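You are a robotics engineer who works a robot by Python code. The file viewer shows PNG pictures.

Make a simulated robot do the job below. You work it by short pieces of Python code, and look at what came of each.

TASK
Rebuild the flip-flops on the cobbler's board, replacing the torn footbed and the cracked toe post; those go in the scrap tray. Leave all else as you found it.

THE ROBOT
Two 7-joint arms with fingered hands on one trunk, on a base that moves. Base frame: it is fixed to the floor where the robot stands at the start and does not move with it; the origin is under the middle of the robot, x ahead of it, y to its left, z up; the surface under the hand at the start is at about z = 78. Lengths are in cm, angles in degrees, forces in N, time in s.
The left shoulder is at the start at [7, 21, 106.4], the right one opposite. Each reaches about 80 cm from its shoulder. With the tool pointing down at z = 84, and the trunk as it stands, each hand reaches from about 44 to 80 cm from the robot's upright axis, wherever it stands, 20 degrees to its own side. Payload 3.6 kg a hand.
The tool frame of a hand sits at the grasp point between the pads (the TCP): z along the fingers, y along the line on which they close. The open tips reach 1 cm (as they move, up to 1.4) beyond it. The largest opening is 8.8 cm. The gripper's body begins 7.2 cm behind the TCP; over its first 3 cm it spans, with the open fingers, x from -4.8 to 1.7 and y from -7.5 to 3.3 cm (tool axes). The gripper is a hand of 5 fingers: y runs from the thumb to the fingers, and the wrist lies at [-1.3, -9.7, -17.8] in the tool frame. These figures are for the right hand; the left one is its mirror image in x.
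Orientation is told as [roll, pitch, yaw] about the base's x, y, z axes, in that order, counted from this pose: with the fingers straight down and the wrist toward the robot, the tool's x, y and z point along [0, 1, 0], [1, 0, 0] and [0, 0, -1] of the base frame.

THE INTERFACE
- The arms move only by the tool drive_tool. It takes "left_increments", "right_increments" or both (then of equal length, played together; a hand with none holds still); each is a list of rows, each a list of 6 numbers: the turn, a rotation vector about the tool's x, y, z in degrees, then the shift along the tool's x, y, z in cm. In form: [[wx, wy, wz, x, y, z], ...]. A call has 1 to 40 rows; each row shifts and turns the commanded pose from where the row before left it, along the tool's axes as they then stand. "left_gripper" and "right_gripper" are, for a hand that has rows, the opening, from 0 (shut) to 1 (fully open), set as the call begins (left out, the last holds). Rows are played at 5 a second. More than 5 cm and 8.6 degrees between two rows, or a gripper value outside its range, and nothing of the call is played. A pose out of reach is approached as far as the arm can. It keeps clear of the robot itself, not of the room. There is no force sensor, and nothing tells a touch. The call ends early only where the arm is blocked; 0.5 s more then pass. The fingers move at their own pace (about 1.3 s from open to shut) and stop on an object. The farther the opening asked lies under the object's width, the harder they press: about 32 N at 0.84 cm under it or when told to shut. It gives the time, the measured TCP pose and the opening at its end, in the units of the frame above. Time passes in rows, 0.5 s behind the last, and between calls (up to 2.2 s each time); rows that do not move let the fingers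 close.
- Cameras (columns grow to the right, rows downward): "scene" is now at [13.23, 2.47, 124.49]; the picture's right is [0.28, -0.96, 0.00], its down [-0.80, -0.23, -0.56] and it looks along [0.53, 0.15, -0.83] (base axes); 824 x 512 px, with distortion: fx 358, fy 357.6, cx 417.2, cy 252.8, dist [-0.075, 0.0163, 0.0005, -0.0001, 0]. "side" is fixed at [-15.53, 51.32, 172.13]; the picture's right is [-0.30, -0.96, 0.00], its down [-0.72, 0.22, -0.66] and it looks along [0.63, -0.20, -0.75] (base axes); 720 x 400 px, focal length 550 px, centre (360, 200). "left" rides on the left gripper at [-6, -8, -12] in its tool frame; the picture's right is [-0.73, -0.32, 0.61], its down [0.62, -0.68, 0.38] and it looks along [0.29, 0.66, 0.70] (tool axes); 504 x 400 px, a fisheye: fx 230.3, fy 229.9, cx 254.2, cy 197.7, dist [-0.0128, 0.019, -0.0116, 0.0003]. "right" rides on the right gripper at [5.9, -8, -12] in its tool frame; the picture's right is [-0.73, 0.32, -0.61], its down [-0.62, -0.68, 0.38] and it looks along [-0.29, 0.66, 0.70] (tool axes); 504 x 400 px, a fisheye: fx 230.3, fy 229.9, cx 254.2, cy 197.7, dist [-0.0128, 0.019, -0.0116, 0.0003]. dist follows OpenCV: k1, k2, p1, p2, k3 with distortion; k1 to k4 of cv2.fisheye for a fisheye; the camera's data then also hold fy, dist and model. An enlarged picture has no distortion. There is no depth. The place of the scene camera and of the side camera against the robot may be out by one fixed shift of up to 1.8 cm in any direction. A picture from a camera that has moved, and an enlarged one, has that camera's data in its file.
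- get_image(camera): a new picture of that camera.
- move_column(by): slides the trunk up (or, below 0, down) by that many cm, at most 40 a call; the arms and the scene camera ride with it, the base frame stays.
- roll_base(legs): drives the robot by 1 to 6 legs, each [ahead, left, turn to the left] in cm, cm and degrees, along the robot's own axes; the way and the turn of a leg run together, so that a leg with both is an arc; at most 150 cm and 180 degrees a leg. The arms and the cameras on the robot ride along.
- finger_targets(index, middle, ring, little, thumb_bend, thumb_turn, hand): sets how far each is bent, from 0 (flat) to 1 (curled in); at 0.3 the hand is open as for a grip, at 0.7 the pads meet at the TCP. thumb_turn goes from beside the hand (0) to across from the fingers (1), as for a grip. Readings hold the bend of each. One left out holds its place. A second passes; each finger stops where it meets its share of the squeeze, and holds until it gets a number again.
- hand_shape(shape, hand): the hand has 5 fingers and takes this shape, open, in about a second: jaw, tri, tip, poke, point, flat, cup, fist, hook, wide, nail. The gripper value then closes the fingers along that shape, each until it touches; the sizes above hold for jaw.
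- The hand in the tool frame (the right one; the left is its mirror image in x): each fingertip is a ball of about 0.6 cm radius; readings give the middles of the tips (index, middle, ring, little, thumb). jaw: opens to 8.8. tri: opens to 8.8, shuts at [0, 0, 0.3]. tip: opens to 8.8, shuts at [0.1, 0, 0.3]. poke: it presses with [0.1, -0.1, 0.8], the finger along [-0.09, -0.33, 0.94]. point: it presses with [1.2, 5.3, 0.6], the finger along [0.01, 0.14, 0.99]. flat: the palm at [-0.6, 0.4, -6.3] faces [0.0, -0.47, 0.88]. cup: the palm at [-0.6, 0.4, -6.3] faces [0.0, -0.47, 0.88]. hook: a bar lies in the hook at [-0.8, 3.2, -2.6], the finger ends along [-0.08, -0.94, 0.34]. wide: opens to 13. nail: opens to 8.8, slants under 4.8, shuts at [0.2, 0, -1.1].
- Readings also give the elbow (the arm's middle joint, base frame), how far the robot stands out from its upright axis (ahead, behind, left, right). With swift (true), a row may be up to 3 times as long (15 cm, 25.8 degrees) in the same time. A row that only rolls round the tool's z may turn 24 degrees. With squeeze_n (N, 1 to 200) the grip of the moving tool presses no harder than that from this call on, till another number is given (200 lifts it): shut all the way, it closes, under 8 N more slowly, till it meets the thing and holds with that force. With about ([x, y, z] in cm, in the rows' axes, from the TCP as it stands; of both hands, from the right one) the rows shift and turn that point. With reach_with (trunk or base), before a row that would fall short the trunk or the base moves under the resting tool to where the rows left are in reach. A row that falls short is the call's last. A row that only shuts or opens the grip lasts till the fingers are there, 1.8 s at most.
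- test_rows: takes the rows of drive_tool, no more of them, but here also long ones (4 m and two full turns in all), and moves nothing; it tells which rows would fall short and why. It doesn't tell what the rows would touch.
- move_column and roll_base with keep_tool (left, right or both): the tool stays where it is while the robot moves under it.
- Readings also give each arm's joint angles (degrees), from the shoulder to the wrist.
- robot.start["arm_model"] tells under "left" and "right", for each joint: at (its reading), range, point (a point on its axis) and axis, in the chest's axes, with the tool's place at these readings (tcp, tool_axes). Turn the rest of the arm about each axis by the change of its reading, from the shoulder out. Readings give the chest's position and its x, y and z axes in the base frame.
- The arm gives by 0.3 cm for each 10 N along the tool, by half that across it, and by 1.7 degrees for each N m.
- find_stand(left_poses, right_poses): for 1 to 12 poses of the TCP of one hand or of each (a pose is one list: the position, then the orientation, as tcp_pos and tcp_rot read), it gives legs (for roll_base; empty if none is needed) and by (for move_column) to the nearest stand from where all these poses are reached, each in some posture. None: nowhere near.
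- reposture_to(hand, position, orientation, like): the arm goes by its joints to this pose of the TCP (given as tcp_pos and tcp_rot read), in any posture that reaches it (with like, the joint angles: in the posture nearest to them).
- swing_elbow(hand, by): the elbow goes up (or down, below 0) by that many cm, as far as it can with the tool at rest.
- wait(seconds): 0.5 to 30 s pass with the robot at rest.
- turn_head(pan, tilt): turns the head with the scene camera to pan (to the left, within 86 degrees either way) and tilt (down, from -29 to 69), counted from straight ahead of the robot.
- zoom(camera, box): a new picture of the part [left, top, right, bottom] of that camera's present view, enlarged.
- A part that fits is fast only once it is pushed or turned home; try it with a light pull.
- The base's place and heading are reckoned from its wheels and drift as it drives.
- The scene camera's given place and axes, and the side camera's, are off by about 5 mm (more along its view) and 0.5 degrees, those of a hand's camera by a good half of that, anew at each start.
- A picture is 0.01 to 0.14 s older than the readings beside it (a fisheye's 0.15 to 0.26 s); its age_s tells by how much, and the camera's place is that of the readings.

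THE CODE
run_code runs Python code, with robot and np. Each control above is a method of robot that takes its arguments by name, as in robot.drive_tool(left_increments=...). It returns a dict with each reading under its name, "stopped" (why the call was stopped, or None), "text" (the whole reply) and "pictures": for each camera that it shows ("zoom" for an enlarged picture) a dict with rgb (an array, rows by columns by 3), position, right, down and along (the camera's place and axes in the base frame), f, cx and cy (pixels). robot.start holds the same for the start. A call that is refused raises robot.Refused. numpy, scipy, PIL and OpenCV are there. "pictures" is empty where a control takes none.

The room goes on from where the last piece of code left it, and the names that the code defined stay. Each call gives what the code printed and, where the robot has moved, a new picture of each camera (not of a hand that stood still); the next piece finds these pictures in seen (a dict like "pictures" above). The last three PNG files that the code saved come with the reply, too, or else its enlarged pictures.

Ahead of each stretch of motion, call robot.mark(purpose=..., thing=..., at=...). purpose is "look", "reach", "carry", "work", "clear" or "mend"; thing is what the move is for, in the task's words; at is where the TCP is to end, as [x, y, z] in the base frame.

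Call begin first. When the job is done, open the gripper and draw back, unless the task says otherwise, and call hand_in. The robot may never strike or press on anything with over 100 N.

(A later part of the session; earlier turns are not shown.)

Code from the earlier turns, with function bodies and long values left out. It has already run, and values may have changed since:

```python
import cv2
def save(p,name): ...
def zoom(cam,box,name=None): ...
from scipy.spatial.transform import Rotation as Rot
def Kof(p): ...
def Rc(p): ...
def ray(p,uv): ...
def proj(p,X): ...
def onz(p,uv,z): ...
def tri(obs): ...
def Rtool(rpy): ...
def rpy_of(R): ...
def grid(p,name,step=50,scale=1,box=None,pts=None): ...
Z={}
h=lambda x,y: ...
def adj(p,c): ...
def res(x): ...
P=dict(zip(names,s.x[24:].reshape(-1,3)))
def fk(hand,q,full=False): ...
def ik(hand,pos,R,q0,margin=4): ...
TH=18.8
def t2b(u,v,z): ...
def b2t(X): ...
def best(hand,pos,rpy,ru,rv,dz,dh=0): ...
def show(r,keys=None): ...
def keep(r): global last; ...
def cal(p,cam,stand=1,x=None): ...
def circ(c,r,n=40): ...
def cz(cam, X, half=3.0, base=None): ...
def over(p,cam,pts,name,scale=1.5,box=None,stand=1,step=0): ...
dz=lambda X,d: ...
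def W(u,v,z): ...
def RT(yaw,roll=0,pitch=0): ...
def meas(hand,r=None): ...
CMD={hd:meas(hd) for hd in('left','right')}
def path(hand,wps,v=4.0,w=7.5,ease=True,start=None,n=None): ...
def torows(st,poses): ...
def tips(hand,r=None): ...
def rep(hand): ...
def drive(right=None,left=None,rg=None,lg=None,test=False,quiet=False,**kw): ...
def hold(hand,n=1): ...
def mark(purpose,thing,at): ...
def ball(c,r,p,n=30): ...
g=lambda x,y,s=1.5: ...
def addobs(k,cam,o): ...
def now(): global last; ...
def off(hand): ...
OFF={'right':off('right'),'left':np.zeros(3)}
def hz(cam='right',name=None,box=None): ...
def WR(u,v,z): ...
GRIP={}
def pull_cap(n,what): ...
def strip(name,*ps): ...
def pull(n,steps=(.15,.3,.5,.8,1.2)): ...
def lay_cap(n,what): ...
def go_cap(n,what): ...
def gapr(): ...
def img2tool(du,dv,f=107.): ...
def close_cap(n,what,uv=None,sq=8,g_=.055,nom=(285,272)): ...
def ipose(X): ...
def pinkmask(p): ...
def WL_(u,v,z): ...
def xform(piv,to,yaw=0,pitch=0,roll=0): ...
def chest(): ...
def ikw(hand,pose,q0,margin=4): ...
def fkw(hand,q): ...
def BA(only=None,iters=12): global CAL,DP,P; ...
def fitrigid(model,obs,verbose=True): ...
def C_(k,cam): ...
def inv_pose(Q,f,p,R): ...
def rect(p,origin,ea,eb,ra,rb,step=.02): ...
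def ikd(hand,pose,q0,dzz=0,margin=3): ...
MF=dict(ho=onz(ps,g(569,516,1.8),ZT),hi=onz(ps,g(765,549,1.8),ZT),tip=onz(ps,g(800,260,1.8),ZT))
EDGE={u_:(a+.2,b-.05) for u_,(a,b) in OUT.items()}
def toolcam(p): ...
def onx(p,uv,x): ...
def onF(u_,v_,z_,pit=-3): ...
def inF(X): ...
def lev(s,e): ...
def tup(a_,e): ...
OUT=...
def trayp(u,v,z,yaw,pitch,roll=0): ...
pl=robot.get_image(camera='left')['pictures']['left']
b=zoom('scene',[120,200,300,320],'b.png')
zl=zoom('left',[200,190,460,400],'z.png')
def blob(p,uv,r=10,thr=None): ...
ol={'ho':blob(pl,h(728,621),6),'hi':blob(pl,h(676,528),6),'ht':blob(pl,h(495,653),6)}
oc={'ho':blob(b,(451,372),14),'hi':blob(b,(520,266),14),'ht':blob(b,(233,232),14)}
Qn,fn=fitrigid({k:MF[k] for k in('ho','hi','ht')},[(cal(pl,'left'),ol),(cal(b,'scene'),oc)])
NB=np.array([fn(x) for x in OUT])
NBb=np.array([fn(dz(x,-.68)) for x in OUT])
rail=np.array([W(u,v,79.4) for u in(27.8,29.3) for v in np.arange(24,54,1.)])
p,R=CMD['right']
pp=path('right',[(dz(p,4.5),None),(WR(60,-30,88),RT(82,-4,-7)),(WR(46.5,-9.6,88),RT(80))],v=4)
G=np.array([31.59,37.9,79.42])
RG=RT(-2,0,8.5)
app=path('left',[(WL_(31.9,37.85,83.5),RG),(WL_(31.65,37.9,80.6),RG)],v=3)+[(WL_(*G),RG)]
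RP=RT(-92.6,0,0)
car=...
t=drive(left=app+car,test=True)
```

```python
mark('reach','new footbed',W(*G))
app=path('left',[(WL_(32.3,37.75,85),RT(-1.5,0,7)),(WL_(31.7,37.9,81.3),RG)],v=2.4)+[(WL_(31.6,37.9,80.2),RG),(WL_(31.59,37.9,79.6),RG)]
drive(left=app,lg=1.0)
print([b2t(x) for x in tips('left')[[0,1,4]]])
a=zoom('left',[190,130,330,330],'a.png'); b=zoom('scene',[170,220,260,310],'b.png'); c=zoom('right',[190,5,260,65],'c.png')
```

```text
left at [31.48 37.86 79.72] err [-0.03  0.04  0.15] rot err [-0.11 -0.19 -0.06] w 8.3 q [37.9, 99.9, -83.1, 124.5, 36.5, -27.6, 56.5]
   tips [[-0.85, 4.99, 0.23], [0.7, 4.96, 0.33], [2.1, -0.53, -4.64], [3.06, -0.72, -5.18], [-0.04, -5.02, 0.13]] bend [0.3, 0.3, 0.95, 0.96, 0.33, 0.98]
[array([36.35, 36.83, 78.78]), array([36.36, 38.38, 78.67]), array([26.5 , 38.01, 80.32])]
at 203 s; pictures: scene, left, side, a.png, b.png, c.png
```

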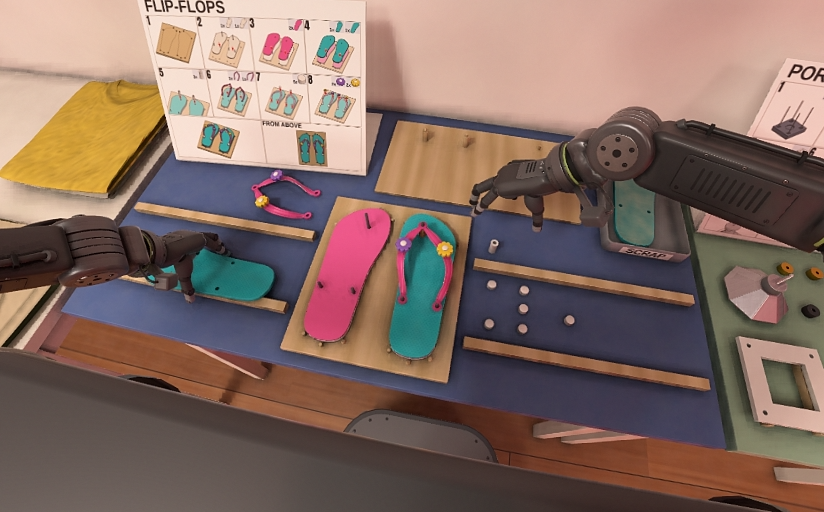

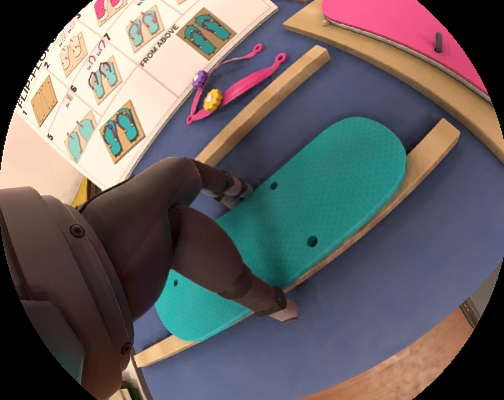

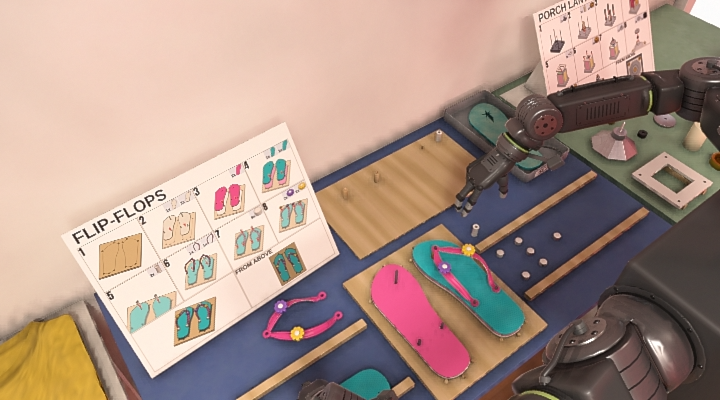

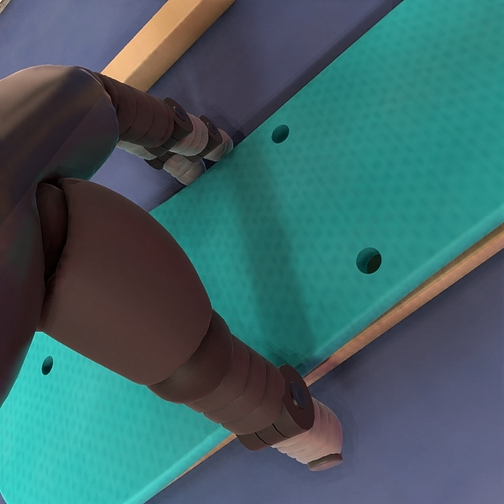

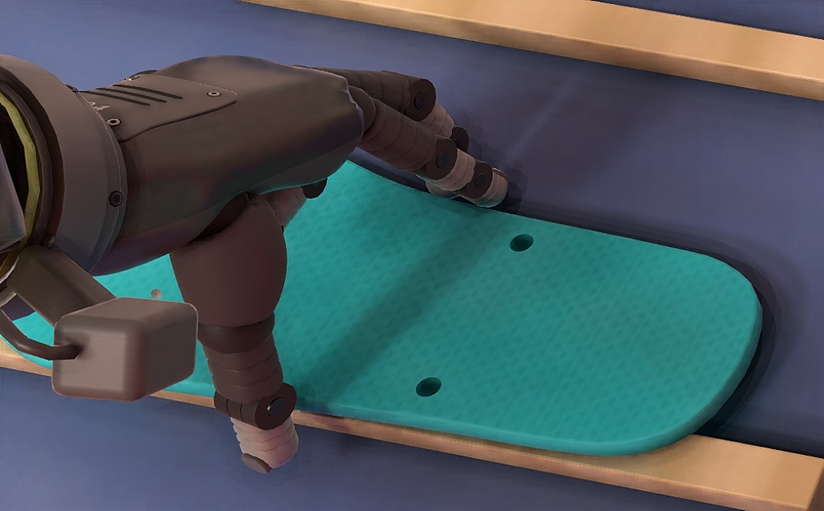

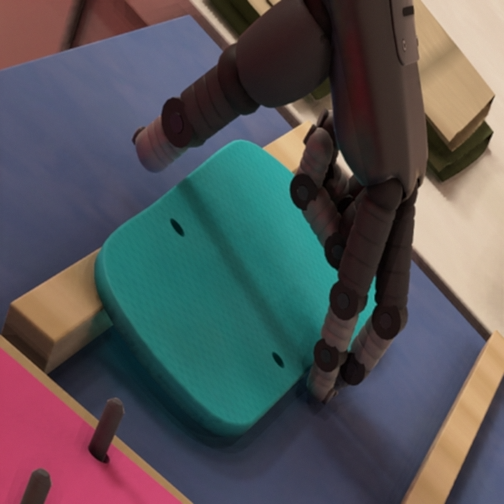

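```python
T=tips('left')[[0,1,4]]
over(c,'right',[NB,NBb]+[ball(t,.6,cal(c,'right')) for t in T],'c.png',scale=2)
over(a,'left',[NB]+[ball(t,.6,cal(a,'left')) for t in T],'a.png',scale=2)
pl2=seen['left']
oa={'ho':blob(a,(368,261),18),'hi':blob(a,(280,133),14),'ht':blob(a,(47,365),14)}
ob={'ho':blob(b,(428,386),18),'hi':blob(b,(521,242),18)}
orr={'ho':(177.5,226.5),'hi':(278.5,360)}
for n in('ho','hi'): X,e=tri([(cal(a,'left'),oa[n]),(cal(b,'scene'),ob[n]),(cal(c,'right'),orr[n])]); print(n,b2t(X),e)
```

```text
ho [29.11 34.4  80.29] [0.04 0.06 0.1 ]
hi [34.54 34.56 79.25] [0.04 0.08 0.11]
at 203 s; pictures: c.png, a.png
```

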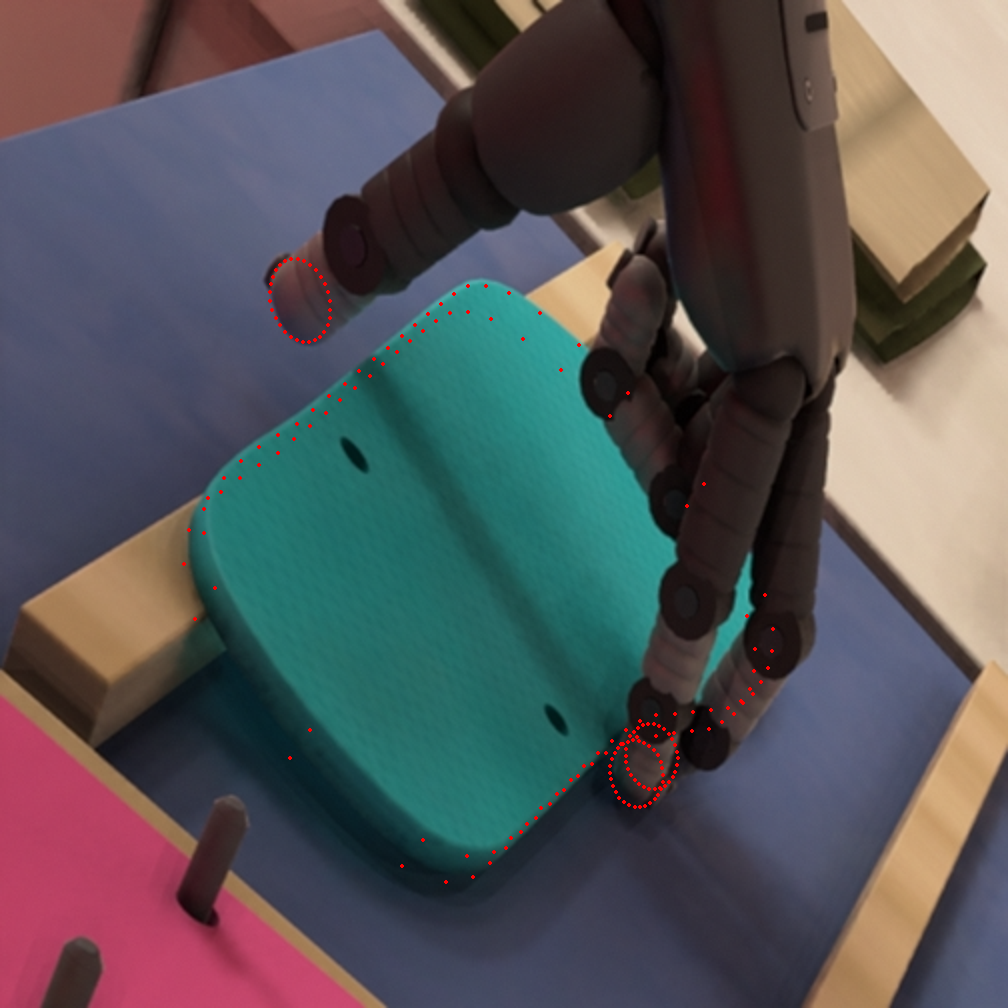

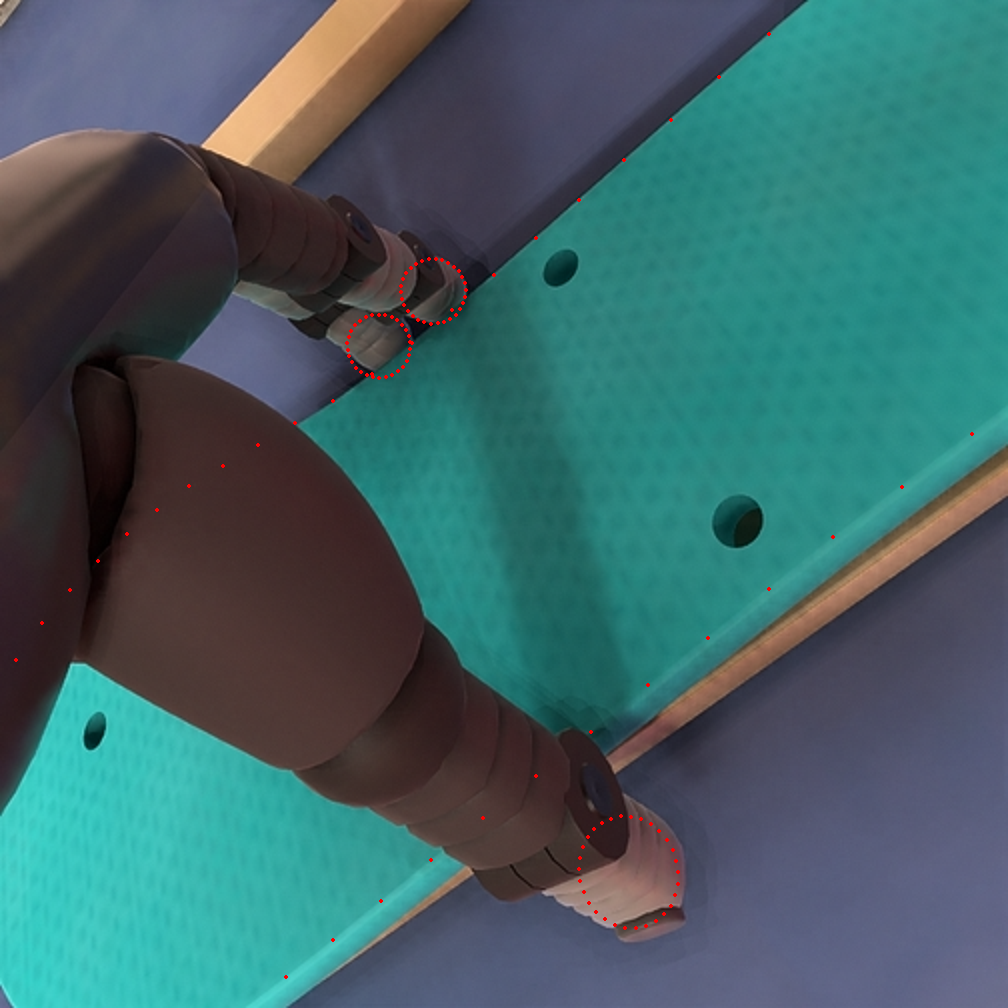

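```python
G=np.array([31.7,37.9,79.28]); 
drive(left=[(WL_(*G),RG)],quiet=True)
drive(left=hold('left',6),lg=.6,squeeze_n=22)
print([b2t(x) for x in tips('left')[[0,1,4]]])
BOXN=[170,140,330,330]
a=zoom('left',BOXN,'a.png'); b=zoom('scene',[170,220,260,310],'b.png'); c=zoom('right',[190,5,260,65],'c.png'); GRIP['new']=(CMD['left'],dict(last),a)
```

```text
left at [31.64 37.96 79.58] err [0.02 0.14 0.33] rot err [ 0.08 -0.5  -0.09] w 7.37 q [38.0, 99.5, -83.3, 124.0, 35.6, -27.4, 57.2]
   tips [[-0.79, 4.34, 0.34], [0.58, 4.5, 0.26], [2.13, -0.52, -5.34], [2.98, -0.63, -5.88], [0.02, -4.19, 0.29]] bend [0.36, 0.35, 1.0, 1.0, 0.42, 0.98]
[array([35.86, 37.01, 78.64]), array([36.08, 38.38, 78.69]), array([27.45, 38.13, 79.88])]
at 210 s; pictures: scene, left, side, a.png, b.png, c.png
```

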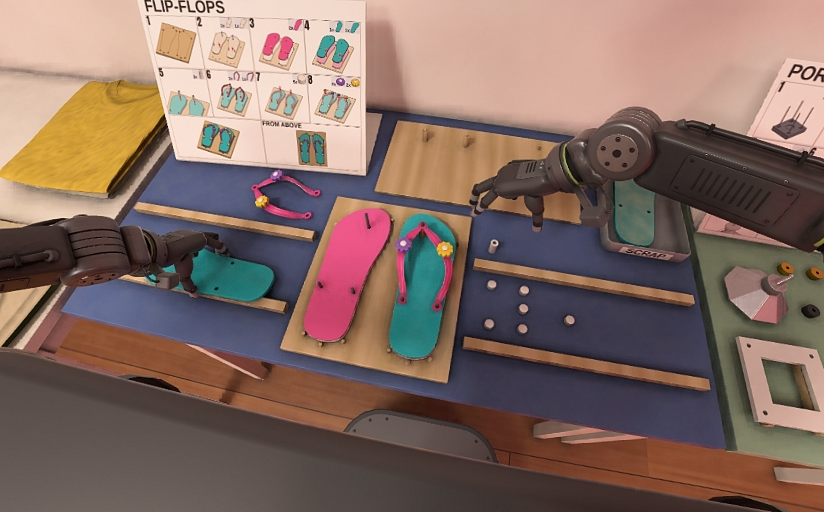

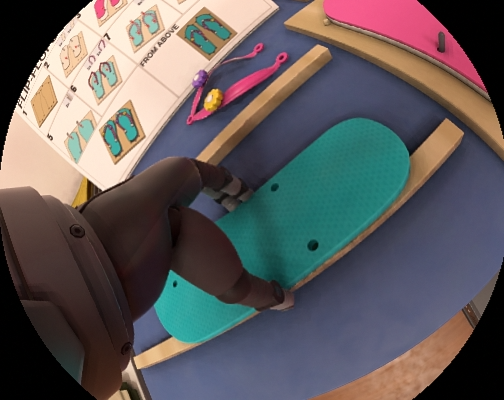

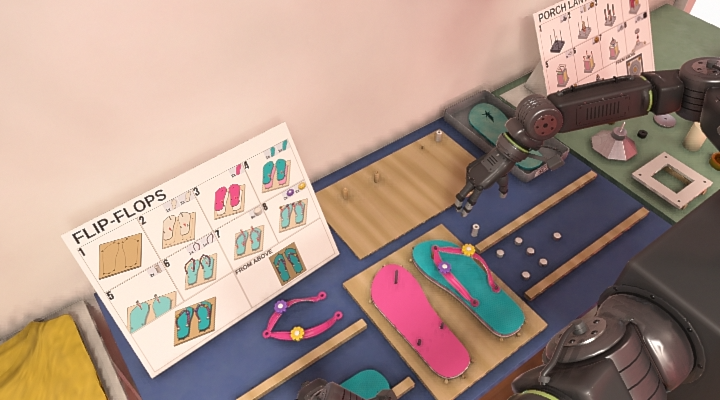

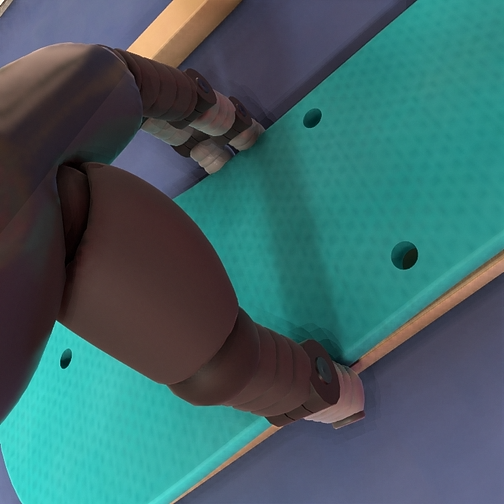

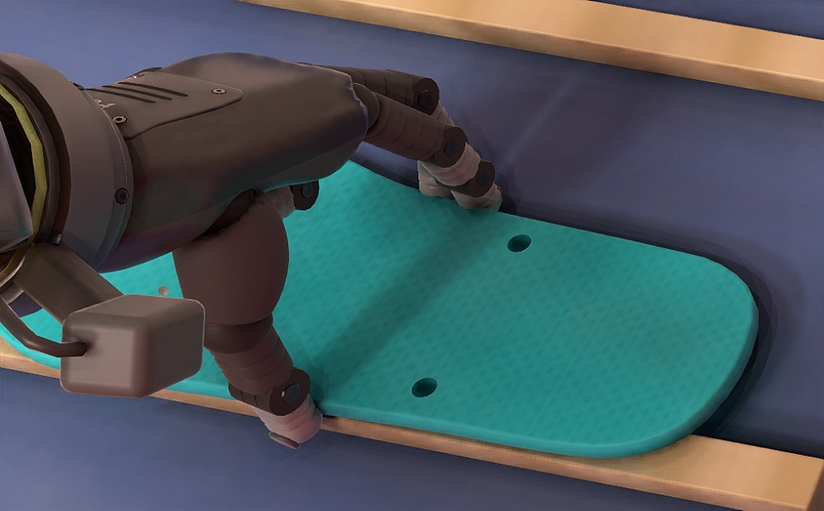

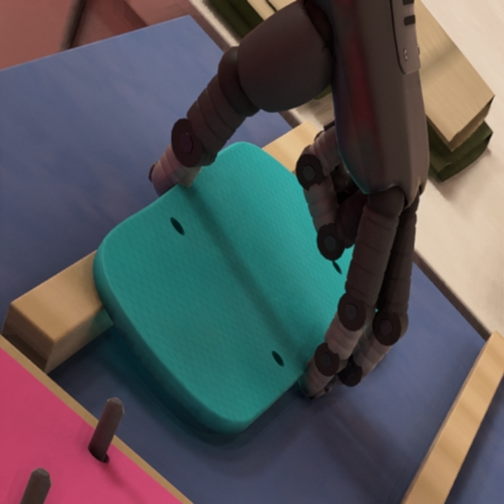

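```python
mark('carry','new footbed',W(36.3,15.1,80.8))
p,R=CMD['left']
drive(left=[(dz(p,e),R) for e in(.3,.7,1.3,2.0,2.6)])
a2=zoom('left',BOXN,'a.png'); c=zoom('right',[190,5,260,65],'c.png'); strip('a.png',GRIP['new'][2],a2,c)
```

```text
left at [31.59 37.99 81.9 ] err [-0.03  0.17  0.05] rot err [-0.1   0.01 -0.06] w 7.29 q [37.6, 102.8, -79.8, 126.8, 42.6, -28.7, 52.1]
   tips [[-0.67, 4.26, 0.24], [0.75, 4.41, 0.3], [2.1, -0.39, -5.55], [3.16, -0.51, -5.9], [-0.03, -4.32, 0.22]] bend [0.37, 0.36, 1.0, 1.0, 0.42, 0.98]
at 213 s; pictures: scene, left, side, c.png, a.png
```

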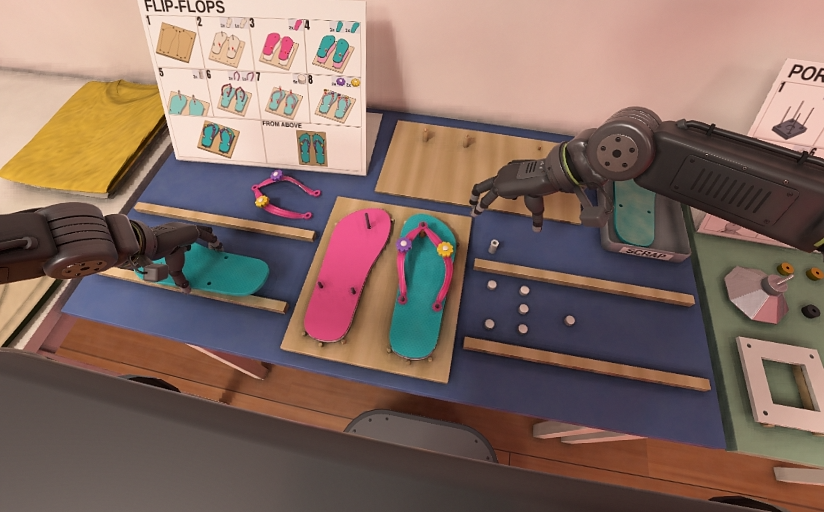

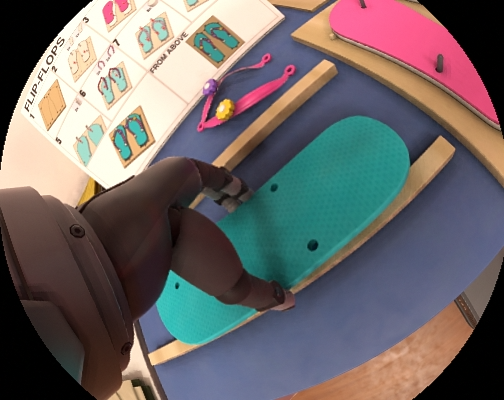

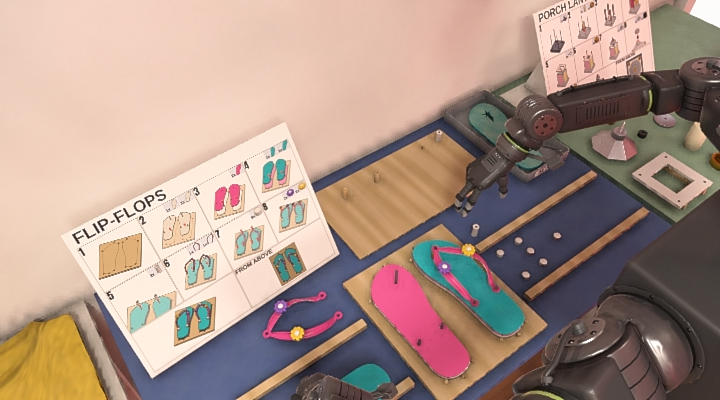

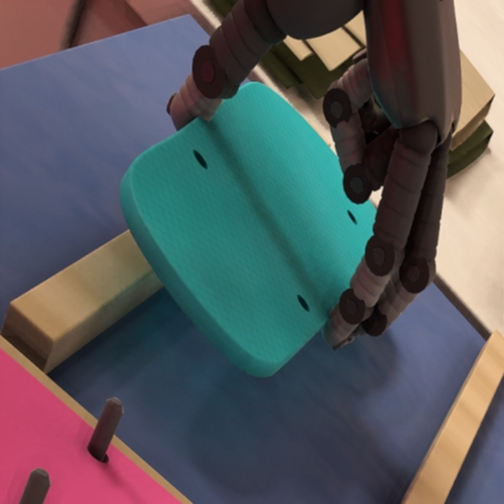

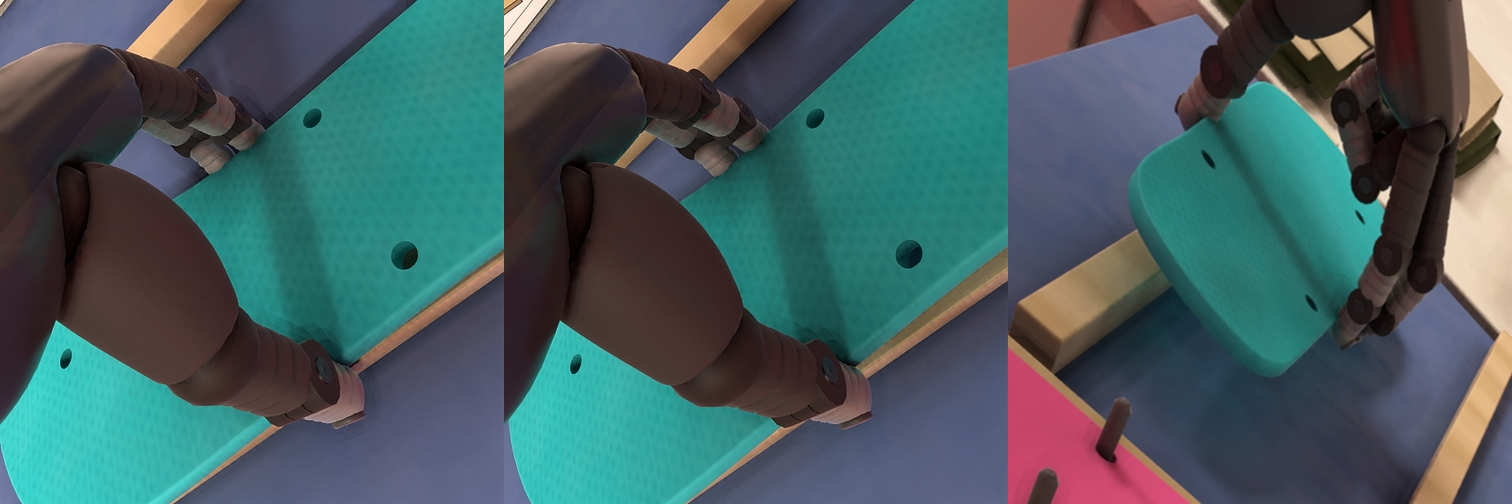

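```python
b=zoom('scene',[170,215,280,310],'b.png')
oa={'ho':blob(a2,(404,254),20),'hi':blob(a2,(311,118),16),'ht':blob(a2,(71,364),14)}
orr={'ho':blob(c,(200,159),14),'hi':blob(c,(303,303),12),'ht':blob(c,(351,217),9)}
print(oa,orr)
HOLES={k:MF[k] for k in('ho','hi','ht')}
FITX0=np.r_[Rot.from_euler('z',90,degrees=True).as_rotvec(),P['hi']-MF['hi']]
Qn,fn=fitrigid(HOLES,[(cal(a2,'left'),oa),(cal(c,'right'),orr)]); FITX0=None
def eul(Q): 
    Rz=Rot.from_euler('z',TH,degrees=True).as_matrix(); return Rot.from_matrix(Rz.T@Q@Rz).as_euler('ZYX',degrees=True).round(2)
print(eul(Qn))
over(b,'scene',[np.array([fn(x) for x in OUT]),np.array([fn(x) for x in HOLES.values()])],'b.png',scale=1.3)
seat=inv_pose(Qn,fn,*CMD['left']); print(b2t(seat[0]),rpy_of(seat[1])-[0,0,TH])
print({k:b2t(v) for k,v in HOLES.items()},[b2t(P[n]) for n in('pLo','pLi','pLt')])
```

```text
{'ho': (np.float64(404.59090909090907), np.float64(253.82491582491582)), 'hi': (np.float64(310.72972972972974), np.float64(118.21621621621622)), 'ht': (np.float64(71.32142857142857), np.float64(363.79761904761904))} {'ho': (np.float64(200.06194690265488), np.float64(159.05309734513276)), 'hi': (np.float64(302.8953488372093), np.float64(302.72093023255815)), 'ht': (np.float64(351.5576923076923), np.float64(216.65384615384616))}
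rms 0.069 rot(u,v,z) [ 7.75  9.97 90.79]
   ho [28.97 34.47 82.65] moved [-3.92 16.87  1.82]
   hi [34.37 34.64 81.57] moved [ 1.41 22.55  0.74]
   ht [33.35 47.17 81.44] moved [-12.16  34.32   0.61]
[91.24  1.29 11.27]
[36.19 14.79 80.65] [  1.6   -2.69 -93.04]
{'ho': array([32.89, 17.6 , 80.83]), 'hi': array([32.96, 12.09, 80.83]), 'ht': array([45.51, 12.85, 80.83])} [array([32.81, 17.5 , 81.81]), array([32.89, 12.03, 81.8 ]), array([45.51, 12.85, 84.39])]
at 215 s; pictures: b.png
```

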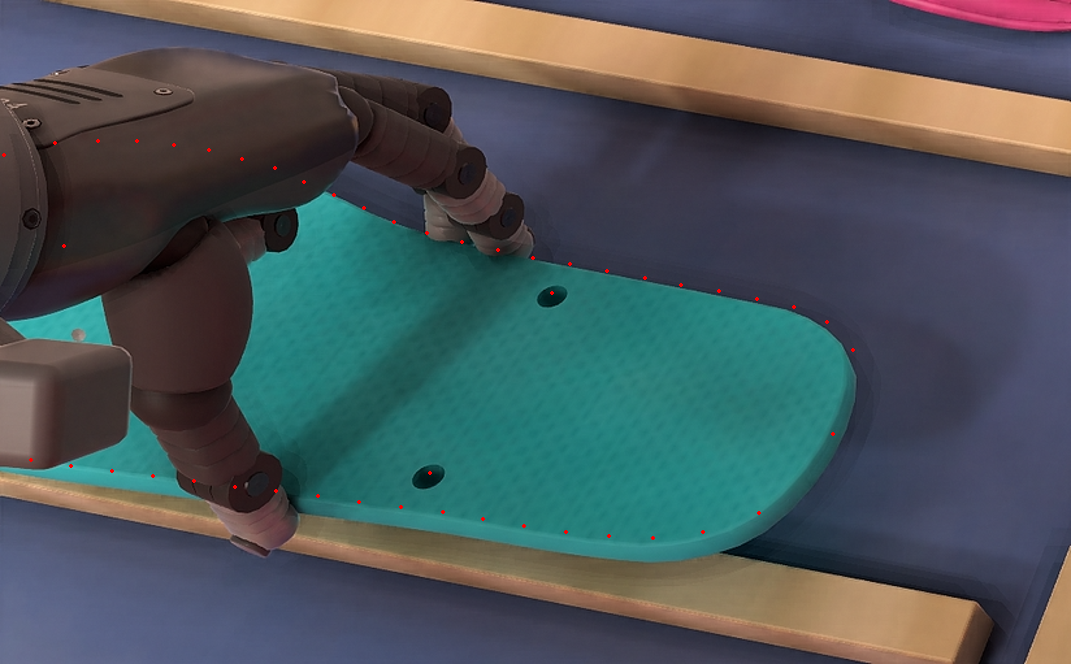

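```python
s=b2t(seat[0])
car=path('left',[(W(32.2,37,85.6),RT(-6,0,7)),(W(34.5,28,88.2),RT(-48,0,1)),(W(s[0],s[1]+1.2,87.8),RT(-88,-2,-1)),(dz(seat[0],5.3),seat[1])],v=2.6,w=6)
print(len(car)); t=drive(left=car,test=True)
if 'every row' in t['text']:
    drive(left=car)
    a3=zoom('left',BOXN,'a.png'); b=zoom('scene',[300,170,420,310],'b.png'); c=zoom('right',[160,20,290,125],'c.png'); d=zoom('side',[360,245,480,355],'d.png')
```

```text
18
every row is in reach
left fingertips at the last pose, as now bent (base frame): [[29.9, 21.4, 85.8], [31.4, 21.7, 85.8], [31.2, 26.9, 91.4], [32.1, 27.2, 91.9], [28.4, 29.9, 85.5]]
left at [36.2  14.82 85.92] err [ 0.    0.03 -0.03] rot err [ 0.08 -0.1   0.14] w 7.28 q [38.0, 67.1, -56.0, 121.9, 96.2, -58.5, -53.4]
   tips [[-0.8, 4.18, 0.23], [0.83, 4.41, 0.28], [2.1, -0.39, -5.55], [3.07, -0.35, -5.89], [-0.09, -4.32, 0.2]] bend [0.37, 0.36, 1.0, 1.0, 0.43, 0.98]
at 224 s; pictures: scene, left, side, b.png, c.png, d.png
```

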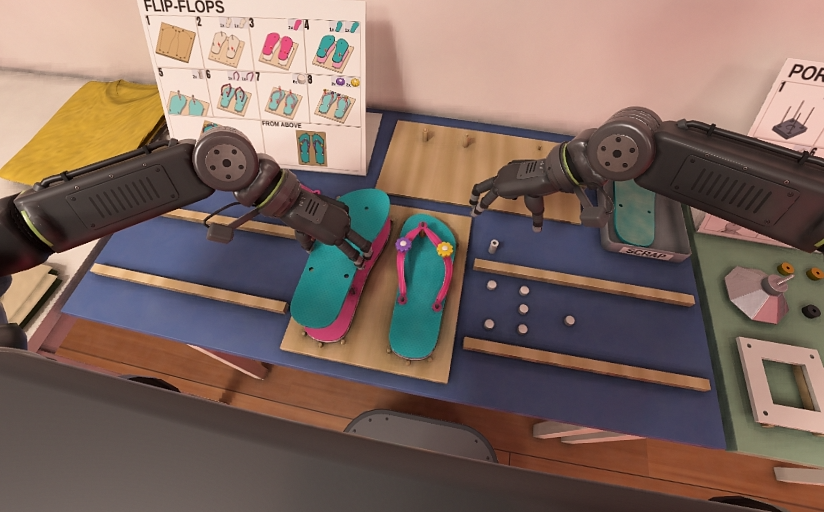

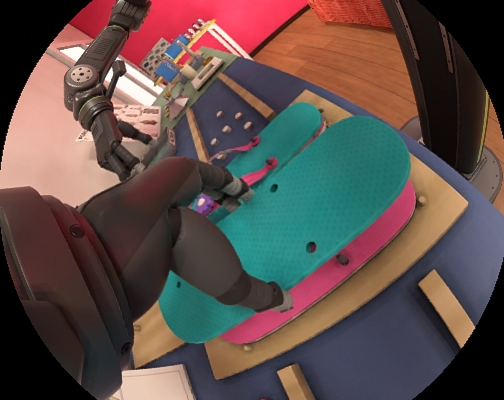

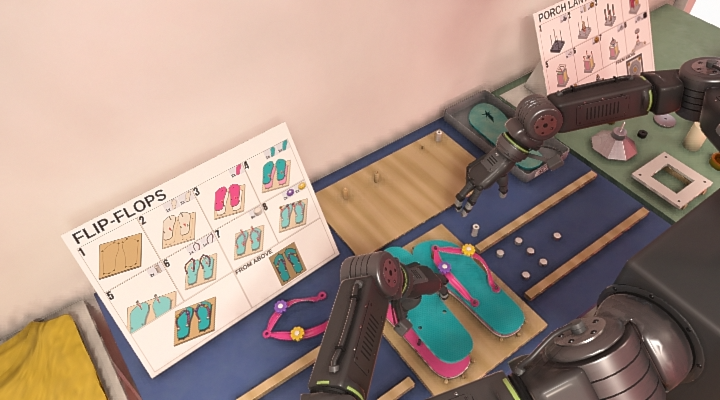

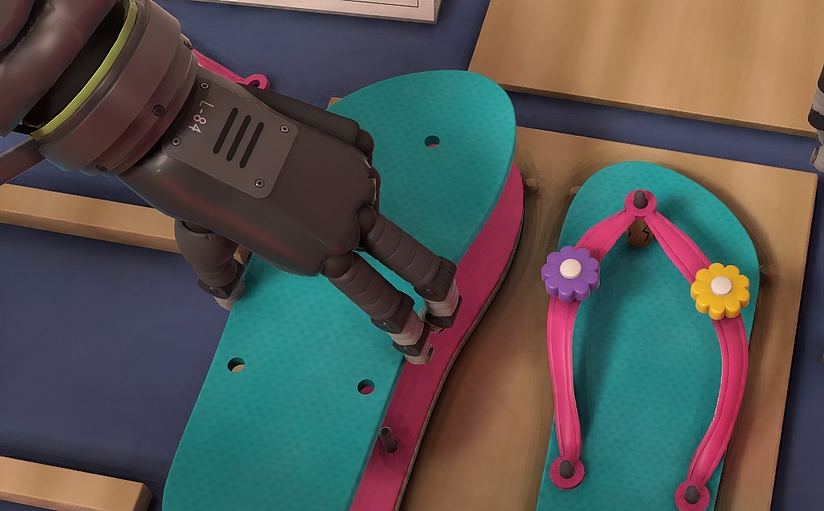

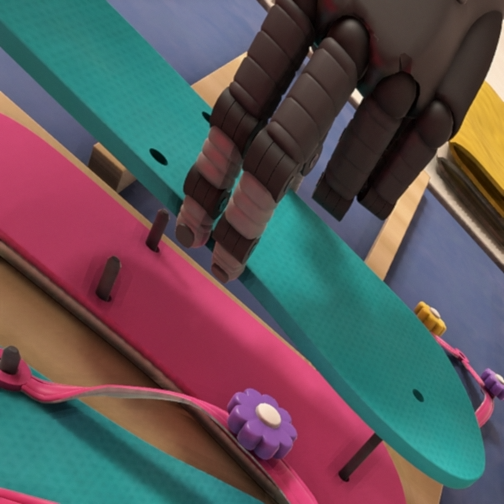

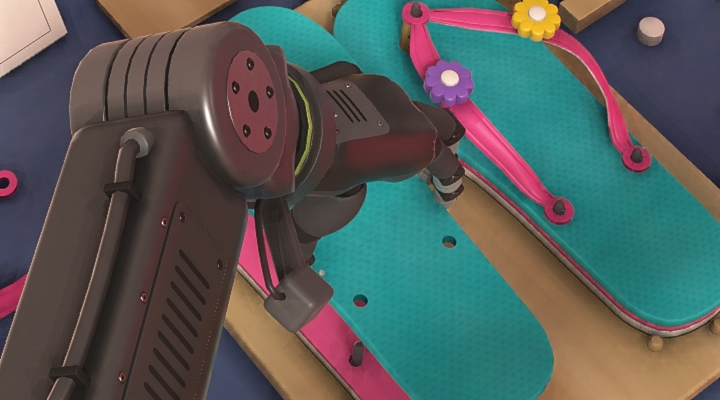

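```python
def hole(p,uv,r=14,t=28):
    im=cv2.GaussianBlur(p['rgb'].astype(float),(0,0),.7); x,y=int(round(uv[0])),int(round(uv[1])); G=im[y-r:y+r+1,x-r:x+r+1]
    bg=np.median(np.r_[G[0],G[-1],G[:,0],G[:,-1]],0); m=(np.linalg.norm(G-bg,axis=2)>t).astype(np.uint8)
    m=cv2.morphologyEx(m,cv2.MORPH_CLOSE,np.ones((3,3),np.uint8))
    n,l=cv2.connectedComponents(m); ks=[k for k in range(1,n)]
    k=min(ks,key=lambda k:np.hypot(*(np.argwhere(l==k).mean(0)-r))+30/np.sum(l==k))
    hull=cv2.convexHull(np.argwhere(l==k)[:,::-1].astype(np.int32)); M=cv2.moments(hull)
    return (round(x-r+M['m10']/M['m00'],2),round(y-r+M['m01']/M['m00'],2))
oa={'ho':hole(a3,(400,258),22),'hi':hole(a3,(310,119),16),'ht':hole(a3,(74,362),14)}
ob={'ho':hole(b,(236,364)),'hi':hole(b,(366,386)),'ht':hole(b,(432,141))}
orr={'hi':hole(c,(158,157)),'ht':hole(c,(418,395),12)}
od={'ho':hole(d,(360,301),12),'hi':hole(d,(449,242),12)}
print(oa,ob,orr,od)
obs=[(cal(a3,'left'),oa),(cal(b,'scene'),ob),(cal(c,'right'),orr),(cal(d,'side'),od)]
for n in HOLES:
    X,e=tri([(p,o[n]) for p,o in obs if n in o]); print(n,b2t(X),e)
    X,e=tri([(p,o[n]) for p,o in obs[1:] if n in o]); print('   w/o left',b2t(X),e)
Qn,fn=fitrigid(HOLES,obs); print(eul(Qn))
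# reference: static pins in the same pictures
print(proj(cal(b,'scene'),np.array([P['pRt'],P['pRi'],P['pLi']])),proj(cal(c,'right'),np.array([P['pLo'],P['pLi']])))
over(b,'scene',[np.array([P['pRt'],P['pRi'],P['pLi']]),np.array([fn(x) for x in HOLES.values()])],'b.png',scale=1.6)
over(c,'right',[np.array([P['pLo'],P['pLi'],P['pLt'],P['pRi']]),np.array([fn(x) for x in HOLES.values()])],'c.png',scale=2)
over(a3,'left',[np.array([P['pLo'],P['pLi'],P['pLt'],P['pRi']]),np.array([fn(x) for x in HOLES.values()])],'a.png',scale=2)
```

```text
{'ho': (402.98, 254.73), 'hi': (309.34, 118.57), 'ht': (76.98, 366.01)} {'ho': (235.56, 364.56), 'hi': (365.61, 386.65), 'ht': (431.57, 141.35)} {'hi': (158.18, 156.51), 'ht': (417.71, 394.88)} {'ho': (359.87, 300.63), 'hi': (448.82, 241.55)}
ho [32.94 17.65 86.05] [0.05 0.04 0.09]
   w/o left [32.97 17.65 86.03] [0.06 0.06]
hi [32.94 12.17 86.17] [0.04 0.07 0.1  0.04]
   w/o left [32.93 12.15 86.19] [0.07 0.1  0.04]
ht [45.63 12.88 85.85] [0.04 0.12 0.11]
   w/o left [45.58 12.79 85.93] [0.11 0.11]
rms 0.091 rot(u,v,z) [-0.89  1.09 -0.21]
   ho [32.93 17.66 86.06] moved [0.05 0.06 5.23]
   hi [32.99 12.15 86.15] moved [0.03 0.06 5.32]
   ht [45.54 12.86 85.9 ] moved [0.03 0.01 5.07]
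[-0.22  1.09 -0.89]
[[639.19 193.93]
 [564.74 464.13]
 [384.39 431.14]] [[161.86 214.59]
 [112.28 261.71]]
at 224 s; pictures: b.png, c.png, a.png
```

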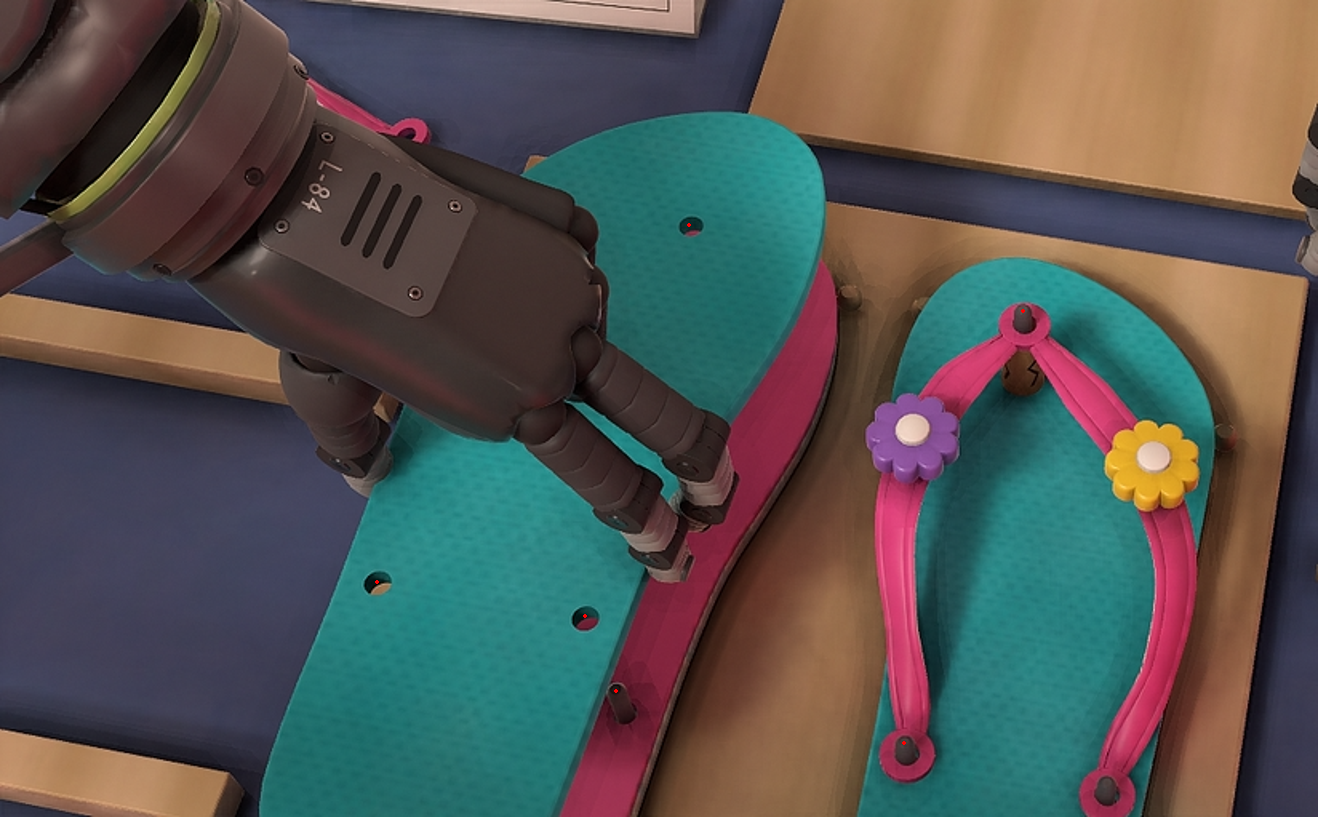

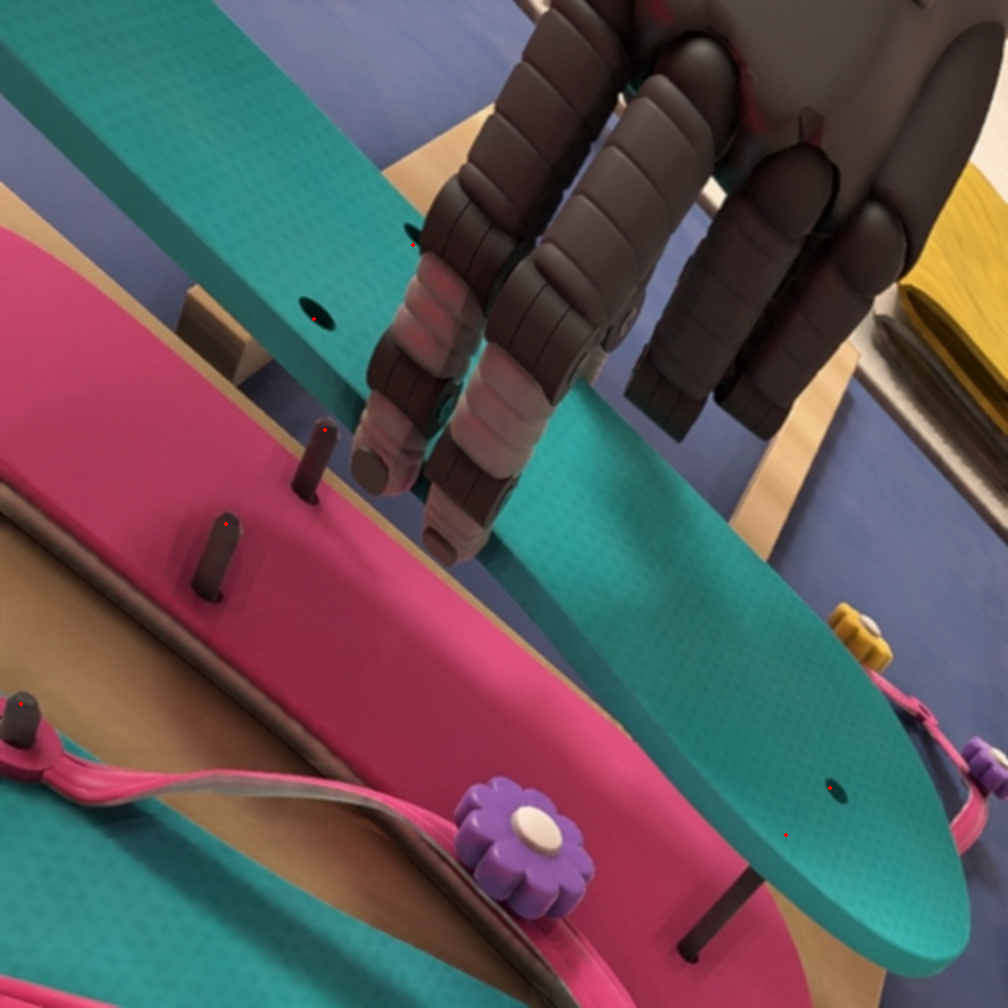

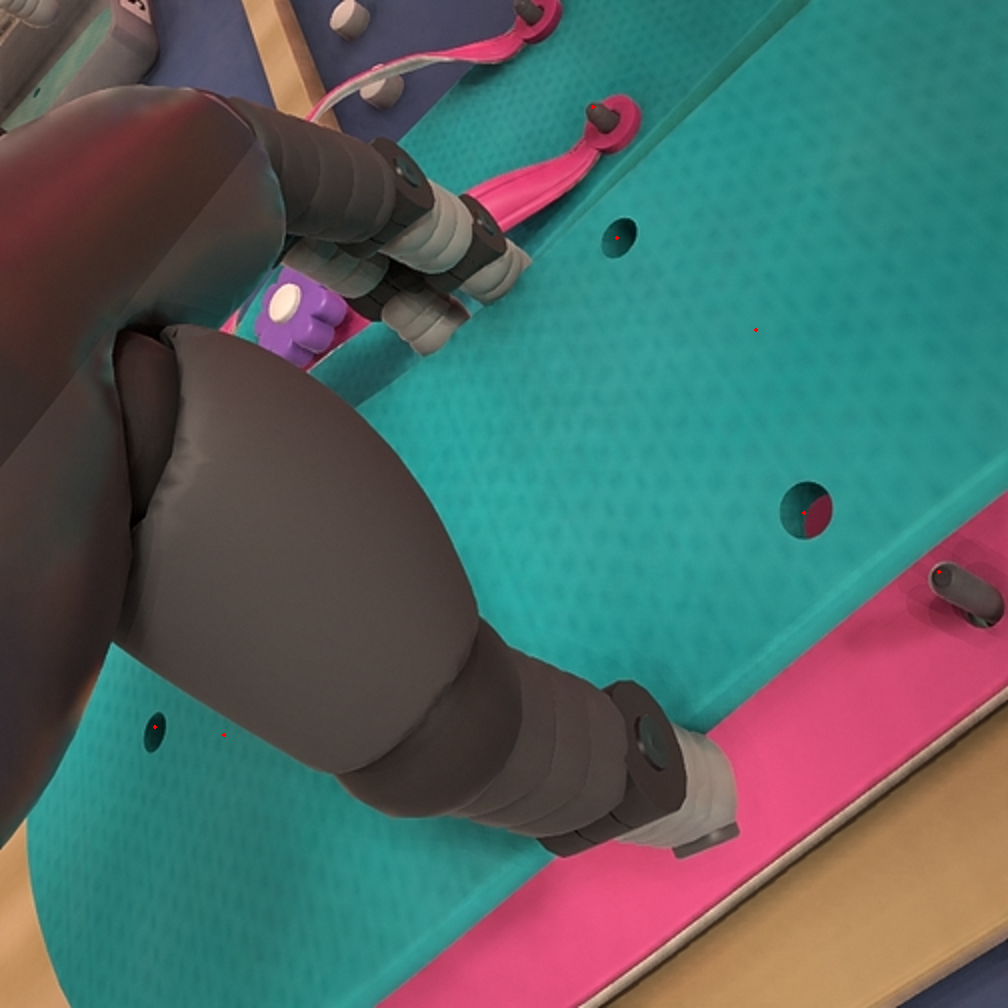

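```python
base=CMD['left']; piv=(45.58,12.84,85.9)
def fbp(z,du=0,dv=0,yaw=.6,pitch=-1.0,roll=.8): return xform(piv,(45.5+du,12.85+dv,z),yaw,pitch,roll)(*base)
drive(left=[fbp(z) for z in(85.55,85.15,84.8,84.4,84.0,83.7)])
def look4():
    return zoom('left',BOXN),zoom('scene',[300,170,420,310]),zoom('right',[160,20,290,125]),zoom('side',[360,245,480,355])
a4,b,c,d=look4(); strip('a.png',a3,a4,c); grid(b,'b.png',step=0,scale=1.5)
```

```text
left at [36.02 14.75 83.65] err [-0.07  0.05  0.04] rot err [ 0.14  0.05 -0.23] w 7.32 q [35.8, 65.9, -57.5, 120.7, 92.5, -56.2, -54.1]
   tips [[-0.77, 4.21, 0.32], [0.8, 4.28, 0.25], [2.1, -0.39, -5.55], [3.07, -0.35, -5.89], [-0.04, -4.33, 0.26]] bend [0.37, 0.36, 1.0, 1.0, 0.41, 0.98]
at 229 s; pictures: scene, left, side, a.png, b.png
```

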